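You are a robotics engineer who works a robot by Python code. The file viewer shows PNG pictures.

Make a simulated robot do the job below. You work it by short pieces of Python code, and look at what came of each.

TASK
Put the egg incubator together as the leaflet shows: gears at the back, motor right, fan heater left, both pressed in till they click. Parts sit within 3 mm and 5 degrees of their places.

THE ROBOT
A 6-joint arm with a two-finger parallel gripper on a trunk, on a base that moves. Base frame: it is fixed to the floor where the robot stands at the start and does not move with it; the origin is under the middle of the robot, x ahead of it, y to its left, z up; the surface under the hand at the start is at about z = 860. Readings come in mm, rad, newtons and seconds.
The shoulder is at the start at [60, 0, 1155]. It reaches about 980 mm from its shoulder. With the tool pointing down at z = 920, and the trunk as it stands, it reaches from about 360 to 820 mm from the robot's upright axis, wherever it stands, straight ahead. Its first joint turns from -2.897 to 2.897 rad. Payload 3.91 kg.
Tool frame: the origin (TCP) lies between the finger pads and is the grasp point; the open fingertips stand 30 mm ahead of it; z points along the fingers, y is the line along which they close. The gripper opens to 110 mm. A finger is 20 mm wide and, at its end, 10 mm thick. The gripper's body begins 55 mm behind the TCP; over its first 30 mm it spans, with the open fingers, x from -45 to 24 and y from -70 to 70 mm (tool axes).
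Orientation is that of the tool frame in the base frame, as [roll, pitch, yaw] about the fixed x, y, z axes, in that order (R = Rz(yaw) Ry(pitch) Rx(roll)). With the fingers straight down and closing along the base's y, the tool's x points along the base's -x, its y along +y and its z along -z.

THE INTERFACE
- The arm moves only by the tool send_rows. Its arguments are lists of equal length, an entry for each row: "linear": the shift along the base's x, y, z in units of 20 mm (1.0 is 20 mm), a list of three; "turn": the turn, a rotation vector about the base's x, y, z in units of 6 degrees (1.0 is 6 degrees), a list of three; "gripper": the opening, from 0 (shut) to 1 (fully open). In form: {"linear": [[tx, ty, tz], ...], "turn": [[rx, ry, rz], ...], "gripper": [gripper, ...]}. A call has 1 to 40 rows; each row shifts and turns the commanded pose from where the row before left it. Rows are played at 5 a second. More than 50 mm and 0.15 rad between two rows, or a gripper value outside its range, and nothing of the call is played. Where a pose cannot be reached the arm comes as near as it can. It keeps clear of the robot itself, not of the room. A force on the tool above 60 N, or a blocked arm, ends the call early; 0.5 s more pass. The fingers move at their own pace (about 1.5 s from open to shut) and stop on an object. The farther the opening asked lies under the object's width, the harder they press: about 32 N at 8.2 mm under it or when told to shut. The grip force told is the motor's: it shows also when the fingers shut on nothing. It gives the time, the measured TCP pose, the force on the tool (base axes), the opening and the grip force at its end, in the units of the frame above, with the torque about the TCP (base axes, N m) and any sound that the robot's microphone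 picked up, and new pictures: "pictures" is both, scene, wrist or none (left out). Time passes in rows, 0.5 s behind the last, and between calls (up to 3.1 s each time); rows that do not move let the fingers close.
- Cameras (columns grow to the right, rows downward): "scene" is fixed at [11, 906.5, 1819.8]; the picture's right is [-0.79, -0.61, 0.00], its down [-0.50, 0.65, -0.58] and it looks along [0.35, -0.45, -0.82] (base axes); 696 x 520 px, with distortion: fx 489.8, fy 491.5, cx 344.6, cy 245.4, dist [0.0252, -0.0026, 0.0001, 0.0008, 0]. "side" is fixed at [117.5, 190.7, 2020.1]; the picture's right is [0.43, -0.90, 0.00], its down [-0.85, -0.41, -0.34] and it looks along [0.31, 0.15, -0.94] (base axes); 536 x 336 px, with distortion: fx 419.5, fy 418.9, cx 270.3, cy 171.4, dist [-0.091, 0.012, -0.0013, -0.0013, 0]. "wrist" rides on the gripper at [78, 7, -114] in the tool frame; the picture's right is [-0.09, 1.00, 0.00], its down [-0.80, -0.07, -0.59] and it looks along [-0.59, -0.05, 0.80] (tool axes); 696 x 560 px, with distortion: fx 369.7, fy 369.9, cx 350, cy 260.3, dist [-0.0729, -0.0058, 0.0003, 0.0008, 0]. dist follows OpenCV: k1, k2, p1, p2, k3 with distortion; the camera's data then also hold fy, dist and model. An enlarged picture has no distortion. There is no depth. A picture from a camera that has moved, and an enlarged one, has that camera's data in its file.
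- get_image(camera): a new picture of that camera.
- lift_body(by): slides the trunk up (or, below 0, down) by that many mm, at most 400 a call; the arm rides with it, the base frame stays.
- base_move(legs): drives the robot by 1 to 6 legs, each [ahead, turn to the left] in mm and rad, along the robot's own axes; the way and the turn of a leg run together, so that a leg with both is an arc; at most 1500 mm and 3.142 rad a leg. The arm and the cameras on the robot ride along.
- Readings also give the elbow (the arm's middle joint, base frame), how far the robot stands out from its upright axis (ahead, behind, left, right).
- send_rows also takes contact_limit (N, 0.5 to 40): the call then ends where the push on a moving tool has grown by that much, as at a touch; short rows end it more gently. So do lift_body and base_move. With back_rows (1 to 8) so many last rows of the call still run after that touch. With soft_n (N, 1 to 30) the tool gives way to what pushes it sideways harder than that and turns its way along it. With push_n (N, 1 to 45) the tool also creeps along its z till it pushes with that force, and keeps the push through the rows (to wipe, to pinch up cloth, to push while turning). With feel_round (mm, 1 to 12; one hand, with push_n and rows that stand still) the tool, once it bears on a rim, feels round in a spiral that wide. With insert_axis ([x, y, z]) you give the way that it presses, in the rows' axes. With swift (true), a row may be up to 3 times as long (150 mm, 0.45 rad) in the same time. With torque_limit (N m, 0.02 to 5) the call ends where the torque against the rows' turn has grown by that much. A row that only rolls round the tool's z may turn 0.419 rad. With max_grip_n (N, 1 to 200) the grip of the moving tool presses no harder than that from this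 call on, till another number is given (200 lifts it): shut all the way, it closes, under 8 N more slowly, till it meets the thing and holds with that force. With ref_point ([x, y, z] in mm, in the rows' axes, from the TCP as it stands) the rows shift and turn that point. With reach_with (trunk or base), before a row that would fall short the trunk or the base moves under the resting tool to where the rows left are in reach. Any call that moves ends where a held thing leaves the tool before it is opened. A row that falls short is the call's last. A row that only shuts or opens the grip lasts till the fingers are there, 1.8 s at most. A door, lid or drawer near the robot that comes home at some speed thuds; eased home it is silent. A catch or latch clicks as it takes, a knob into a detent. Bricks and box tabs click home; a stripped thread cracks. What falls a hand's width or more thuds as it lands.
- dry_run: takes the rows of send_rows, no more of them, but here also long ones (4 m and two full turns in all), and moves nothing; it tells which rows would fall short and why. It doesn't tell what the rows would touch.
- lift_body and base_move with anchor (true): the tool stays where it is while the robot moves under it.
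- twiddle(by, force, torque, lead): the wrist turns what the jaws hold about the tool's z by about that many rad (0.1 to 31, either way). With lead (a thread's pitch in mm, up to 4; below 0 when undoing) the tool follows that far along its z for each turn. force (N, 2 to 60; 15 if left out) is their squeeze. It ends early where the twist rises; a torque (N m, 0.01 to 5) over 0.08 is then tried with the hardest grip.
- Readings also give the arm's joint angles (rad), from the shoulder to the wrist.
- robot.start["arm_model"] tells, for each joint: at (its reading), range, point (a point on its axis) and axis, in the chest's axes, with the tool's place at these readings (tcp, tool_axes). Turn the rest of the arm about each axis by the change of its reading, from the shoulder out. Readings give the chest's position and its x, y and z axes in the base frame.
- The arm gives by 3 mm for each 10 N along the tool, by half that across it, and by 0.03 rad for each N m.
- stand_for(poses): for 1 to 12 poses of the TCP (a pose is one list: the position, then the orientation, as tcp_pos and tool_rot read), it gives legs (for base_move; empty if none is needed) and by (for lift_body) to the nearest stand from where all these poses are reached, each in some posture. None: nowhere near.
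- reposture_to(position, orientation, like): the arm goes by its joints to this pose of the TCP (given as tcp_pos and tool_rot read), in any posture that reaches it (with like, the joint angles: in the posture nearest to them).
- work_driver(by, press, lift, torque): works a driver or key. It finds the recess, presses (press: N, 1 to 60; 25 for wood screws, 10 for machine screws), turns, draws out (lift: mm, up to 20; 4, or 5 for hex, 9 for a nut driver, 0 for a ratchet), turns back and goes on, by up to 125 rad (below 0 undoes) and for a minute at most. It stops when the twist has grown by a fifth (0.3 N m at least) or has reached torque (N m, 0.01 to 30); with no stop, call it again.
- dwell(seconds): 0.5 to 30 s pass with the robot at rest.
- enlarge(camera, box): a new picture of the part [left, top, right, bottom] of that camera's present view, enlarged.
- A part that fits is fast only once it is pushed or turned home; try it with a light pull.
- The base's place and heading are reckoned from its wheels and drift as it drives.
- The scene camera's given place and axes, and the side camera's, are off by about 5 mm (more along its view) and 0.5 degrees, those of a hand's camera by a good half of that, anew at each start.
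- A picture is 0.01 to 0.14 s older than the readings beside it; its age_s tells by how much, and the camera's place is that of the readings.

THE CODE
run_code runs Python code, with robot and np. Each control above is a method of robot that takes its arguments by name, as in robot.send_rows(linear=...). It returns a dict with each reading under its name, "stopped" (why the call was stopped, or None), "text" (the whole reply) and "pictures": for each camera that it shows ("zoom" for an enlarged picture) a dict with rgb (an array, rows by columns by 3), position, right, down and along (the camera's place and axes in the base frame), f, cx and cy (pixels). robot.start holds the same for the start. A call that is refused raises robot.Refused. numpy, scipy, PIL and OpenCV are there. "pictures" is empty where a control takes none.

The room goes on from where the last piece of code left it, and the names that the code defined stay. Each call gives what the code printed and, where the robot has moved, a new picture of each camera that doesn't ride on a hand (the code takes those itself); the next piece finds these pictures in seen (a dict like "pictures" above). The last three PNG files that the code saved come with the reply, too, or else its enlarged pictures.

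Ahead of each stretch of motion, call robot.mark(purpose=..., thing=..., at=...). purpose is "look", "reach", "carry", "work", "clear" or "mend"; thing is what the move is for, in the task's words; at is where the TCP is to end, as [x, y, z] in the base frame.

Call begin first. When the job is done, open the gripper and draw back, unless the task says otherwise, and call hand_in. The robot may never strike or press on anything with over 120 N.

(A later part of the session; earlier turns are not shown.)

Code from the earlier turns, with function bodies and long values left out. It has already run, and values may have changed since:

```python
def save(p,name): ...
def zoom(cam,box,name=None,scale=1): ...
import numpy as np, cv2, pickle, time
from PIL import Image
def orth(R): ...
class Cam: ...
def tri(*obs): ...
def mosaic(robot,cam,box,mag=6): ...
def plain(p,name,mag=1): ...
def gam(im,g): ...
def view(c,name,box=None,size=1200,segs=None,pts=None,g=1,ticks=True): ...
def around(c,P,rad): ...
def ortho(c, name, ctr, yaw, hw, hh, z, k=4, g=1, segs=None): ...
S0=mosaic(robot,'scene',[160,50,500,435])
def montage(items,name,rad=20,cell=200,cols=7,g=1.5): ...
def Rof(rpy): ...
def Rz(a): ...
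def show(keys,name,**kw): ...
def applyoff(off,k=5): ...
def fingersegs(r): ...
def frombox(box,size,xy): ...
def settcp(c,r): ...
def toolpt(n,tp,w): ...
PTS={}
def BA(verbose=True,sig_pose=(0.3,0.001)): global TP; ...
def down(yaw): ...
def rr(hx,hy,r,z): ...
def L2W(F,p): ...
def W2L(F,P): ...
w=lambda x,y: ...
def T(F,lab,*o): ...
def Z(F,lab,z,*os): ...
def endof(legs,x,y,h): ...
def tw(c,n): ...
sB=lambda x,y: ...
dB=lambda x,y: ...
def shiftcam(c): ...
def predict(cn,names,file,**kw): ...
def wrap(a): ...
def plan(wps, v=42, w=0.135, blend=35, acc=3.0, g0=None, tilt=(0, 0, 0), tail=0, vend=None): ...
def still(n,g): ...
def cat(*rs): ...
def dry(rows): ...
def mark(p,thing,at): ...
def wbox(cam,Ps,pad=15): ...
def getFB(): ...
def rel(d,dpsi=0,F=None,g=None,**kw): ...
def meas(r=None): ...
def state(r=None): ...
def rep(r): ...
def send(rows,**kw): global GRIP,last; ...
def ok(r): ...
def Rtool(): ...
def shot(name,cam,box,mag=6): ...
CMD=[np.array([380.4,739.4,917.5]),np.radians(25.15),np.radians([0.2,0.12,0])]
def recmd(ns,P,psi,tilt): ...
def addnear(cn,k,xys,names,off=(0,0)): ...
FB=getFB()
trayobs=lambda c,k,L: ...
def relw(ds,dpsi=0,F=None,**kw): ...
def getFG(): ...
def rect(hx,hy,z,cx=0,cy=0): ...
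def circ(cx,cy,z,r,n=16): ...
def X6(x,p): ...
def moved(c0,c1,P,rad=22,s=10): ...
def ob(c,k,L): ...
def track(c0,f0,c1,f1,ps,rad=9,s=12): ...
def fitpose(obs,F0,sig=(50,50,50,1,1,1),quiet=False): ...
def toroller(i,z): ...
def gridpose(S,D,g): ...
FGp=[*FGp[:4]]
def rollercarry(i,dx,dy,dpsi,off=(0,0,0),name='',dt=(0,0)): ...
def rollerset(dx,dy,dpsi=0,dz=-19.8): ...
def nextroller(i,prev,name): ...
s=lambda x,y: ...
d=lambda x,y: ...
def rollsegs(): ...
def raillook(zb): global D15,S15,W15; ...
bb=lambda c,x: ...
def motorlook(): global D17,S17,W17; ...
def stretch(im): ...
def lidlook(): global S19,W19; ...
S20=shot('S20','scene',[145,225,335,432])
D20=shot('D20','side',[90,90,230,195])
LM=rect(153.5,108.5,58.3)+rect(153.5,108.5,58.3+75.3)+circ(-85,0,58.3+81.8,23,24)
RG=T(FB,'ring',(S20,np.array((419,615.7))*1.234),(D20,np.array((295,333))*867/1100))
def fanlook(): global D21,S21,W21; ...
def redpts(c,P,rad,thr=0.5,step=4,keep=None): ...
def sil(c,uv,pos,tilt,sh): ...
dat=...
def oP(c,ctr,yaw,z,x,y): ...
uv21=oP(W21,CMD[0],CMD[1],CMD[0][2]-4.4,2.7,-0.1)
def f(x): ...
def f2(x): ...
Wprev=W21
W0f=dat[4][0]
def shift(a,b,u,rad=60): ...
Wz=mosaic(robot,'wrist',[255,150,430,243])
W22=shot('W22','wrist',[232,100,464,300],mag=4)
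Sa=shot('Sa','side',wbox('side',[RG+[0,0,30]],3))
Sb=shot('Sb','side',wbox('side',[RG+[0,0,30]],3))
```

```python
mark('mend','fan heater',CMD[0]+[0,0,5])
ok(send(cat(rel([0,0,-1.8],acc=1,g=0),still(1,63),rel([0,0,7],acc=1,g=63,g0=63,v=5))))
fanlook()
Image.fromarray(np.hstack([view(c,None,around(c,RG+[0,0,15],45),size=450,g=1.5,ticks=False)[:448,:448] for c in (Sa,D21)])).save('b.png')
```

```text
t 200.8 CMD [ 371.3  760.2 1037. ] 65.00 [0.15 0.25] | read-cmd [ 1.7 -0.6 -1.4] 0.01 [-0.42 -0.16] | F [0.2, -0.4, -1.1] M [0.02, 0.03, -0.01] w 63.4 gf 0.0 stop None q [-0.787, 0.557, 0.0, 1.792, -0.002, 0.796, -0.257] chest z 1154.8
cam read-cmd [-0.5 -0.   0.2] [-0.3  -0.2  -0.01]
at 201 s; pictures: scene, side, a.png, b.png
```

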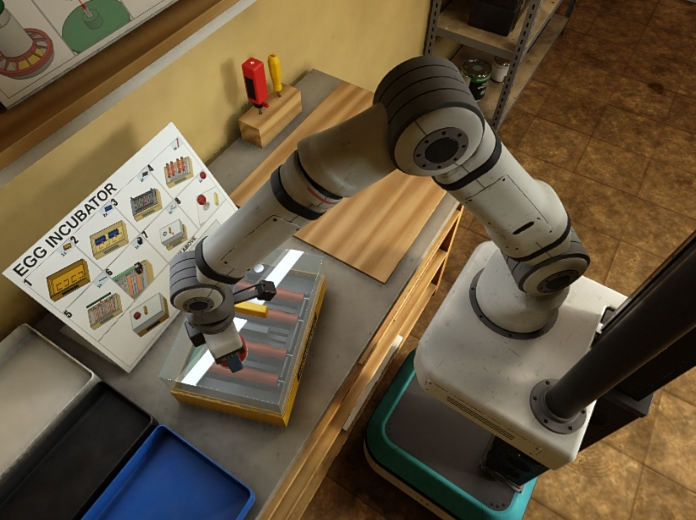

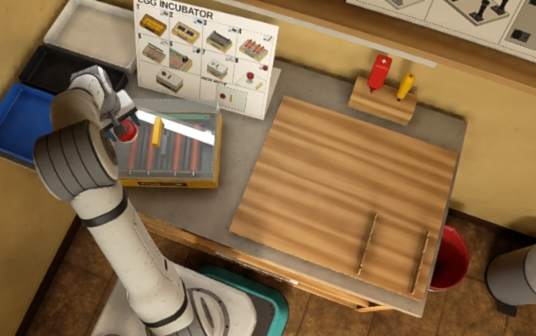

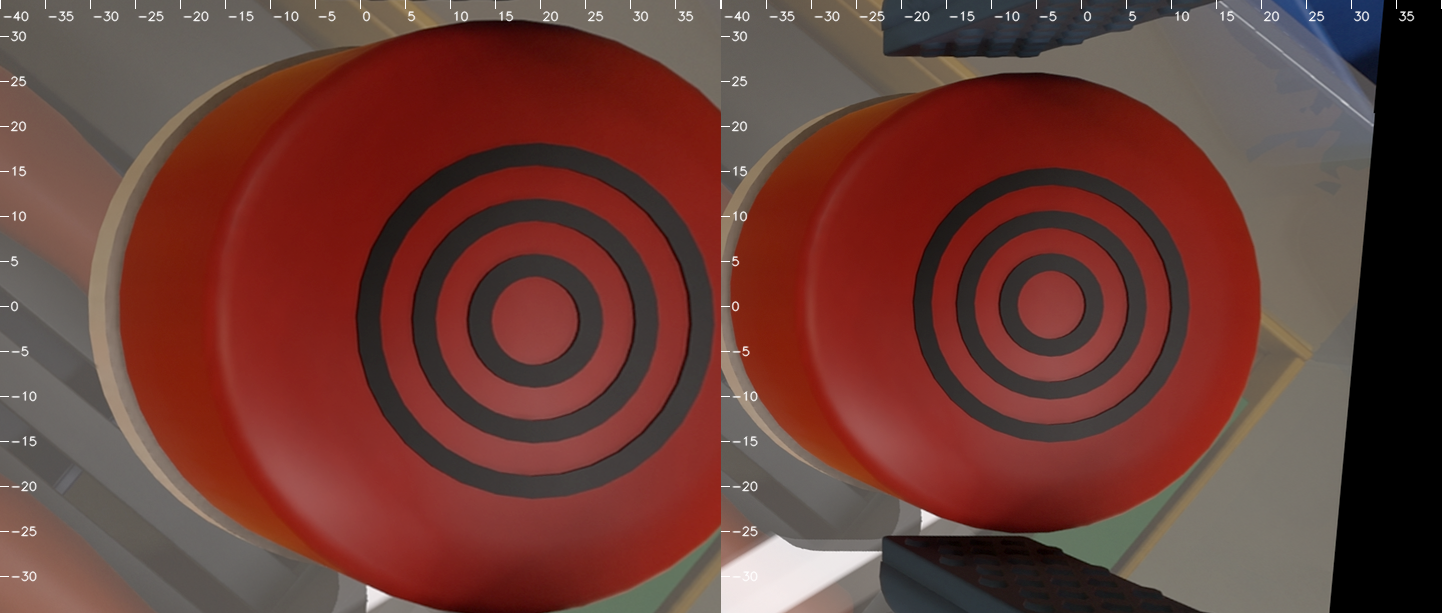

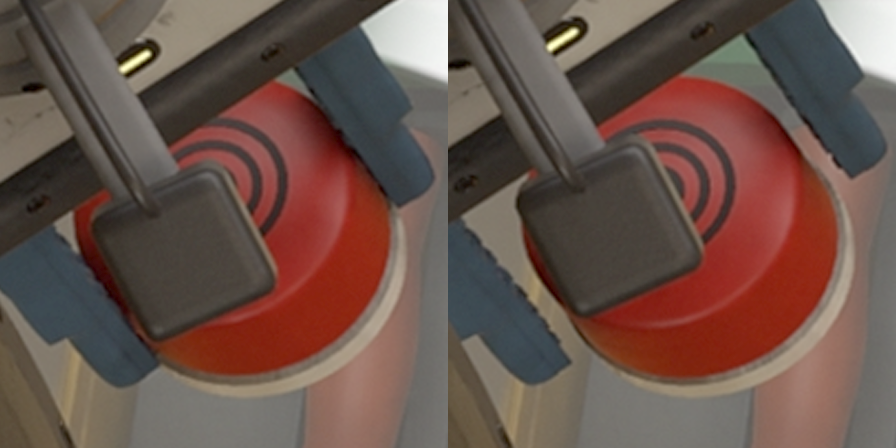

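```python
mark('work','fan heater',CMD[0])
ok(send(still(1,0)))
W23=shot('W23','wrist',[232,100,464,300],mag=4);uv23=oP(W23,CMD[0],CMD[1],CMD[0][2]-4.4,-3.3,0.1)
r=send(cat(relw([[0,0,-9]],0.0,v=2),still(3,0)))
W22=shot('W22','wrist',[232,100,464,300],mag=4);print(shift(W23,W22,uv23));view(W22,'a.png',size=400,g=1.5);
```

```text
t 201.9 CMD [ 371.3  760.2 1037. ] 65.00 [0.15 0.25] | read-cmd [ 1.9 -0.6 -1.4] 0.01 [-0.42 -0.16] | F [-0.4, -0.1, 0.3] M [-0.01, -0.01, 0.01] w 53.6 gf 32.3 stop None q [-0.785, 0.557, 0.0, 1.791, -0.002, 0.798, -0.257] chest z 1154.8
   >> mean force: [-0.22, -0.14, 0.43]
cam read-cmd [-0.3  0.1  0.3] [-0.33 -0.17 -0.  ]
t 203.8 CMD [ 371.3  760.2 1028. ] 65.00 [0.15 0.25] | read-cmd [-0.6  0.2  7.4] -0.11 [-0.16 -0.28] | F [0.2, -1.3, 16.9] M [-0.04, 0.07, 0.03] w 53.9 gf 31.3 stop None q [-0.785, 0.562, 0.0, 1.789, 0.0, 0.792, -0.258] chest z 1154.1
   >> mean force: [-0.68, -1.32, 16.55]
   >> heard: snap
cam read-cmd [ 0.4 -0.5  7.3] [-0.25 -0.22 -0.09]
[0.024 0.415]
at 204 s; pictures: scene, side, a.png
```

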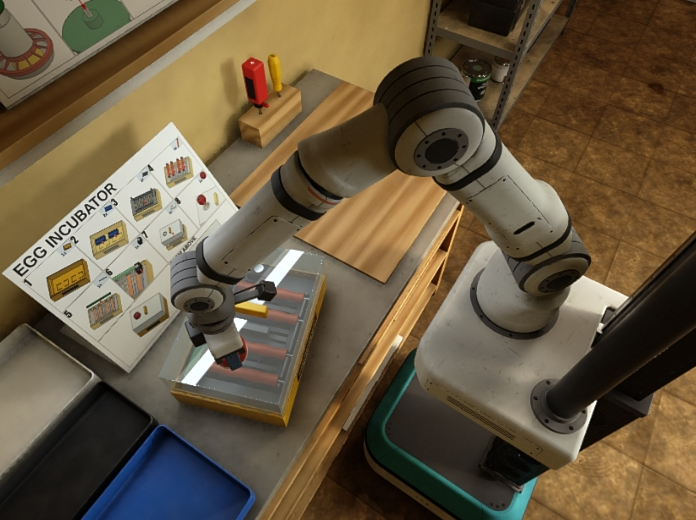

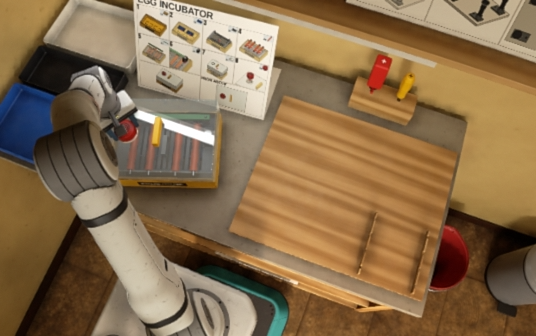

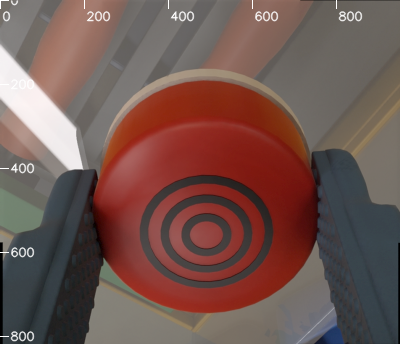

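```python
r=send(cat(relw([[0,0,10]],0.0,v=3),still(4,0)))
```

```text
t 206.5 CMD [ 371.3  760.2 1038. ] 65.00 [0.15 0.25] | read-cmd [-0.6  0.5 -0.7] 0.01 [-0.12  0.09] | F [-0.5, 0.0, -0.7] M [0.13, 0.14, 0.02] w 53.8 gf 32.3 stop None q [-0.784, 0.553, 0.0, 1.794, 0.007, 0.798, -0.265] chest z 1154.4
   >> mean force: [-0.18, -0.13, -0.26]
at 206 s; pictures: scene, side
```

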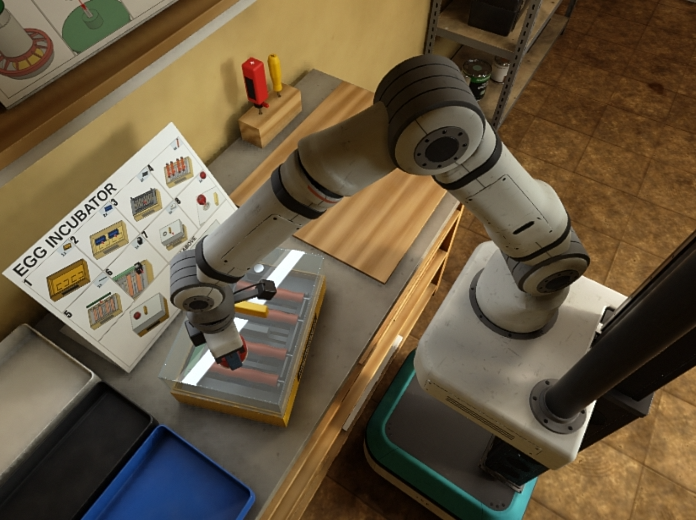

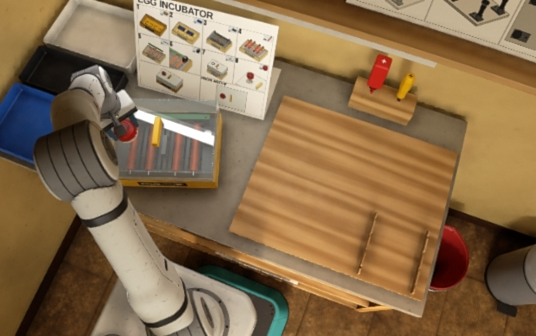

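```python
W24=shot('W24','wrist',[232,100,464,300],mag=4)
print('fan in hand',shift(W22,W24,uv23),'ring in hand',shift(W22,W24,np.array([490,170.]),25),shift(W22,W24,np.array([300,265.]),25))
S24=shot('S24','scene',[145,225,335,432]);D24=shot('D24','side',[110,90,230,195])
for p in ((0,-38,158),(0,38,158),(-153,-108,133.6),(-153,108,133.6),(153,-108,133.6)): print(p,moved(S20,S24,L2W(FB,p),14,10),moved(D20,D24,L2W(FB,p),14,10))
Image.fromarray(np.hstack([view(c,None,[220,130,780,420],size=600,g=1.8,ticks=False) for c in (W22,W24)])).save('a.png')
view(S24,'b.png',size=1000,g=1.3,segs=X6(FB,LM[:8]));
```

```text
cam read-cmd [ 0.4 -0.7 -0.7] [-0.18  0.17  0.01]
fan in hand [-0.074 -0.968] ring in hand [-0.912 -0.137] [0.027 0.256]
(0, -38, 158) (array([ 0.43, -0.13]), 0.99) (array([-0.25, -0.27]), 0.98)
(0, 38, 158) (array([3.1 , 2.59]), 0.68) (array([-0.65,  0.06]), 0.98)
(-153, -108, 133.6) (array([ 0.34, -0.05]), 0.95) (array([-5.35,  4.72]), 0.0)
(-153, 108, 133.6) (array([0.28, 0.58]), 0.89) (array([-3.23,  2.38]), 0.47)
(153, -108, 133.6) (array([-0.08, -0.28]), 0.95) (array([3.47, 4.85]), -0.07)
at 206 s; pictures: a.png, b.png
```

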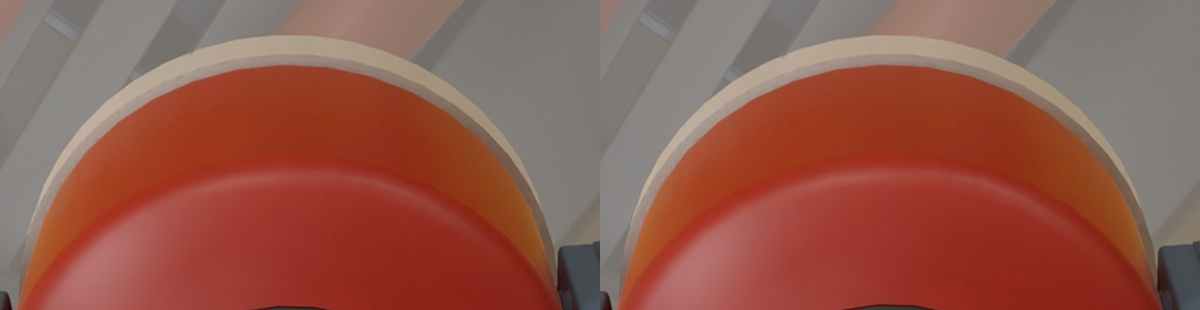

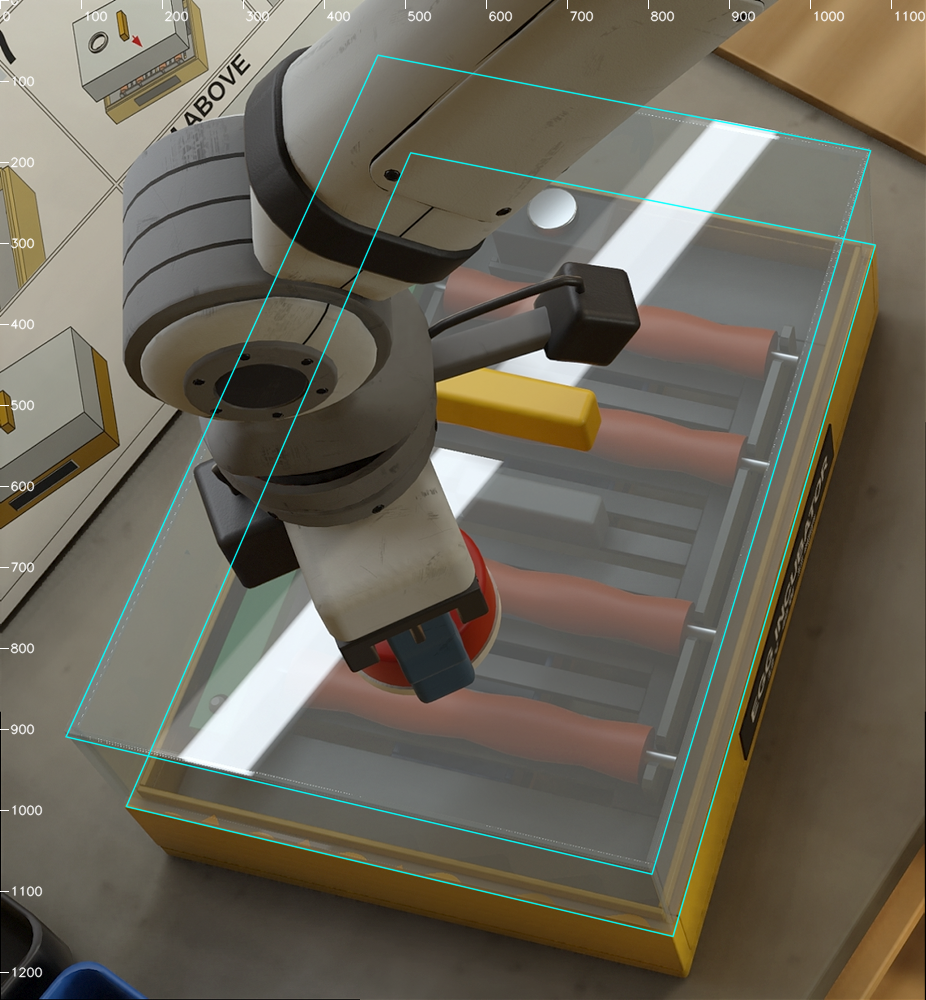

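```python
mark('clear','fan heater',[400,380,1130])
ok(send(cat(rel([0,0,-1.7],acc=1,g=0),still(1,76))))
P=state()[0]
ok(send(plan([(P[0],P[1],P[2]+35,65,76),(P[0],P[1],1125),(400,380,1130,30,110)],blend=[0,27],v=32,acc=4)))
S25=shot('S25','scene',[145,225,335,432]);D25=shot('D25','side',[90,90,230,195])
view(S25,'a.png',size=1400,g=1.3);view(D25,'b.png',size=1300,g=1.3);print(S25.rgb.shape,D25.rgb.shape)
```

```text
t 208.0 CMD [ 371.3  760.2 1036.3] 65.00 [0.15 0.25] | read-cmd [0.3 0.5 0.7] 0.01 [-0.22  0.14] | F [-0.7, 0.1, -0.2] M [0.05, -0.01, 0.01] w 76.0 gf 0.0 stop None q [-0.784, 0.557, 0.0, 1.794, 0.007, 0.796, -0.264] chest z 1154.4
t 212.3 CMD [ 400.  380. 1130.] 30.00 [0. 0.] | read-cmd [ 0.5 -1.6  0.5] -0.17 [-0.06  0.17] | F [-0.5, 0.0, -0.1] M [0.01, 0.04, 0.01] w 109.7 gf 0.2 stop None q [0.012, 0.079, 0.0, 2.213, -0.002, 0.855, -0.442] chest z 1154.4
(1234, 1143, 3) (644, 867, 3)
at 212 s; pictures: scene, side, a.png, b.png
```

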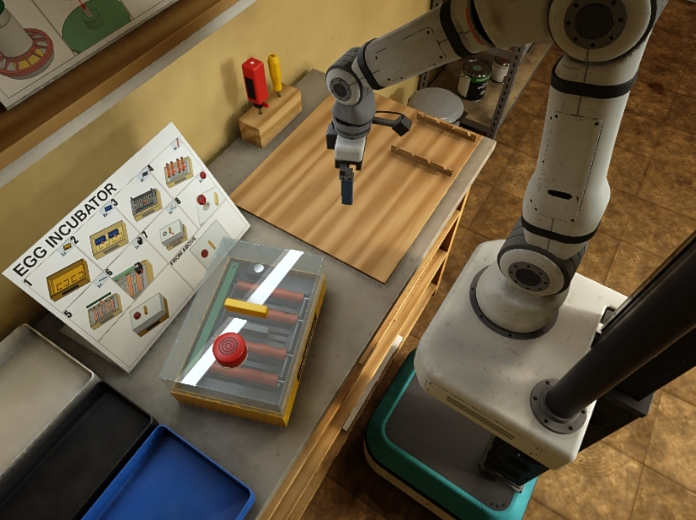

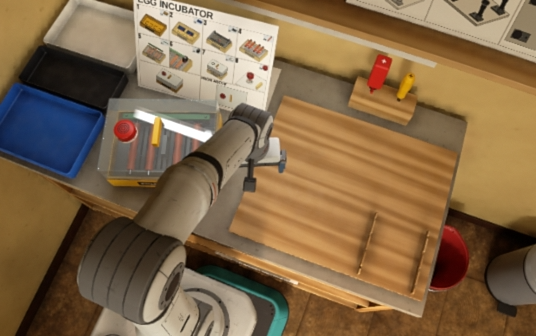

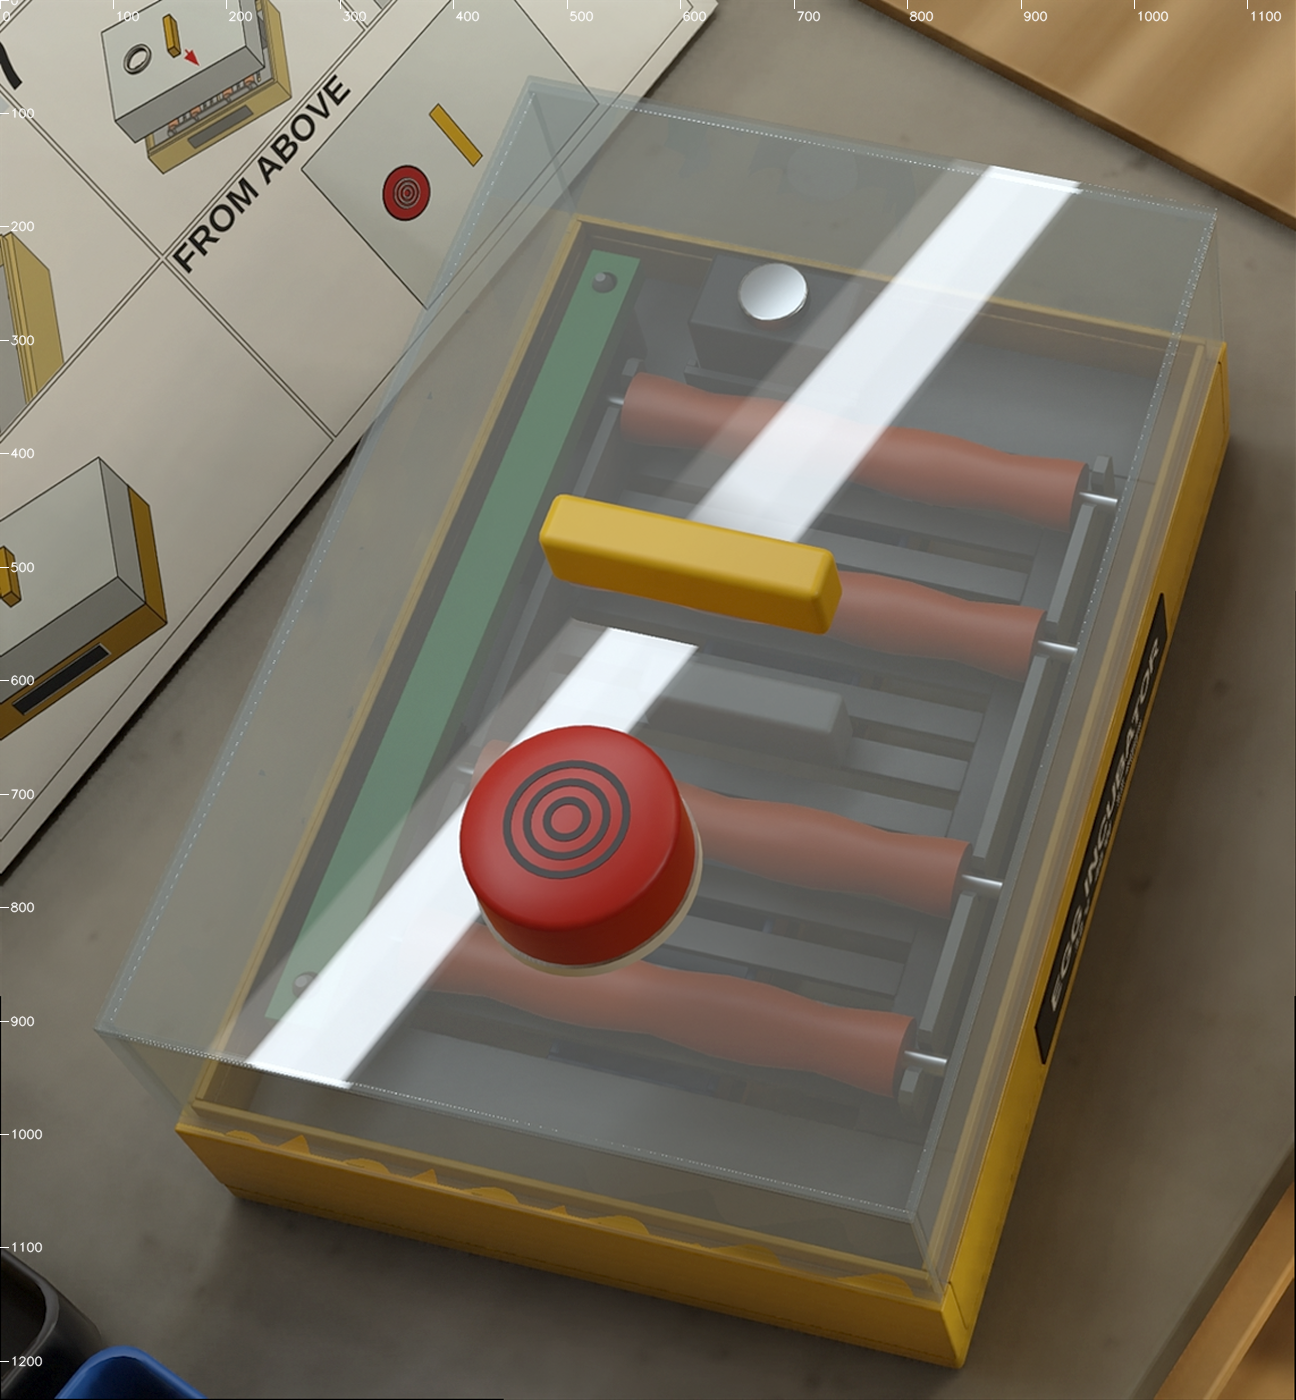

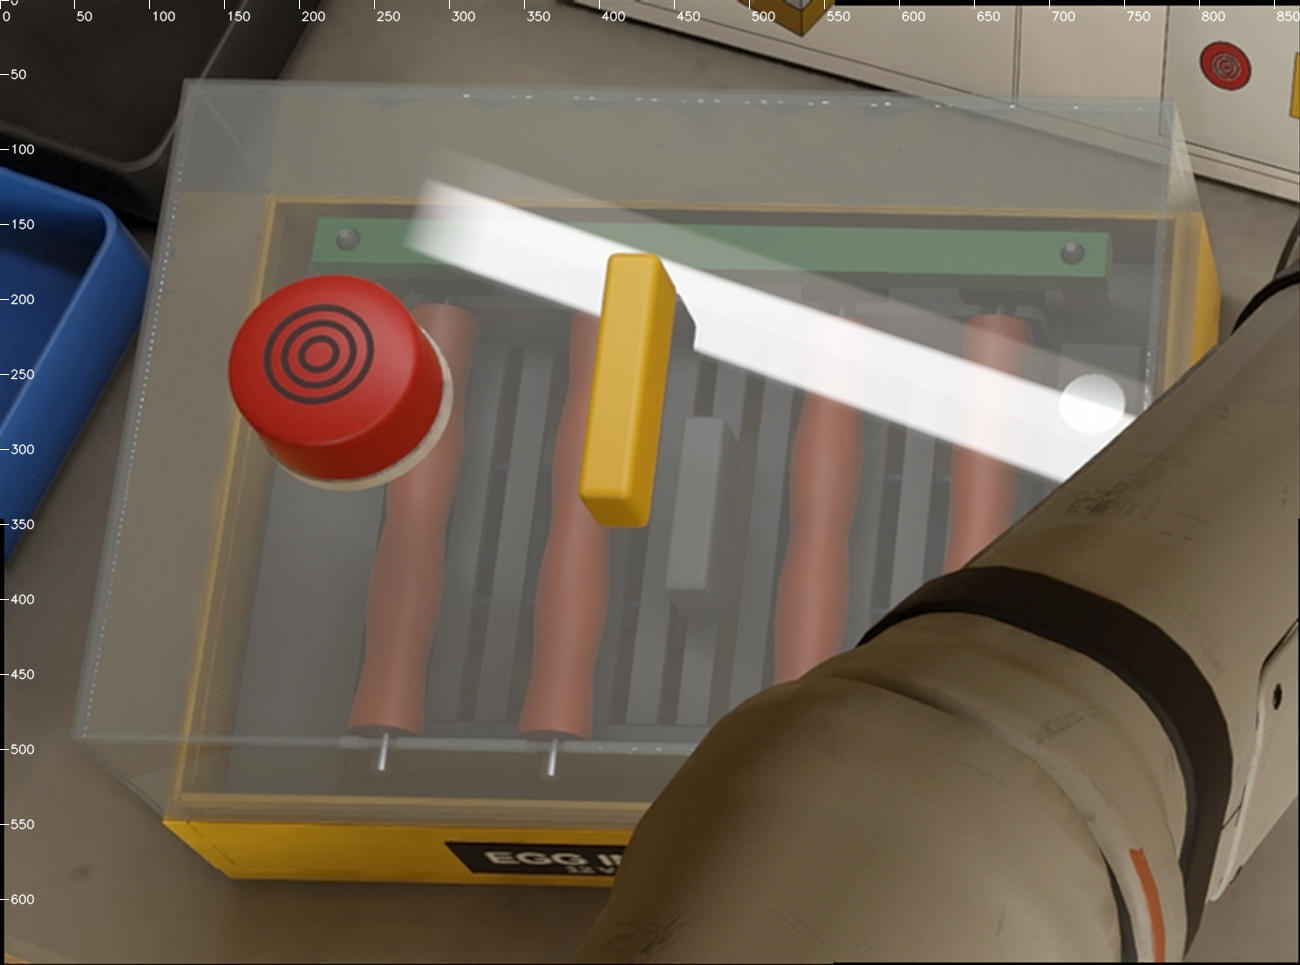

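```python
s=lambda x,y:(S25,np.array((x,y))*1234/1400);d=lambda x,y:(D25,np.array((x,y))*867/1300)
T(FB,'fan top',s(566.5,819),d(319,354));T(FB,'motor cap',s(772.5,291.5),d(1092,403));print('seat',W2L(FB,L2W(FGp,[126.3,29.75,40.8])))
T(FB,'lid BL',s(93,1030),d(184,78));T(FB,'lid BR',s(529,75),d(1175,100));T(FB,'lid FL',s(915,1221),d(70,740))
for n in ('La','Lc','Yb'): print(n,moved(S0,S25,PTS[n]))
S26=shot('S26','scene',[160,50,330,240])
for n in ('xr','xy','lf'): print(n,moved(S0,S26,PTS[n]))
view(S26,'a.png',size=400);
```

```text
fan top [-84.4   0.6 166.5] [0.0, 0.0]
motor cap [126.9  29.3  80.3] [0.11, 0.11]
seat [127.313  28.652  80.7  ]
lid BL [-153.   108.9  133. ] [0.34, 0.34]
lid BR [154.4 108.5 133. ] [0.2, 0.2]
lid FL [-152.7 -108.8  133.2] [0.2, 0.2]
La (array([-0.13,  0.13]), 0.52)
Lc (array([ 0.17, -0.07]), 0.79)
Yb (array([0.39, 0.  ]), 0.95)
xr (array([-0.02, -0.07]), 1.0)
xy (array([ 0.04, -0.01]), 1.0)
lf (array([ 0.1 , -0.07]), 0.98)
at 212 s; pictures: a.png
```

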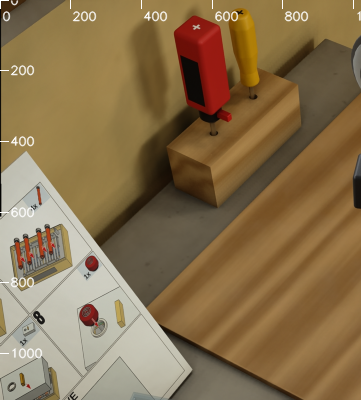

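Request:
hand_in()

```text
Handed in.
```

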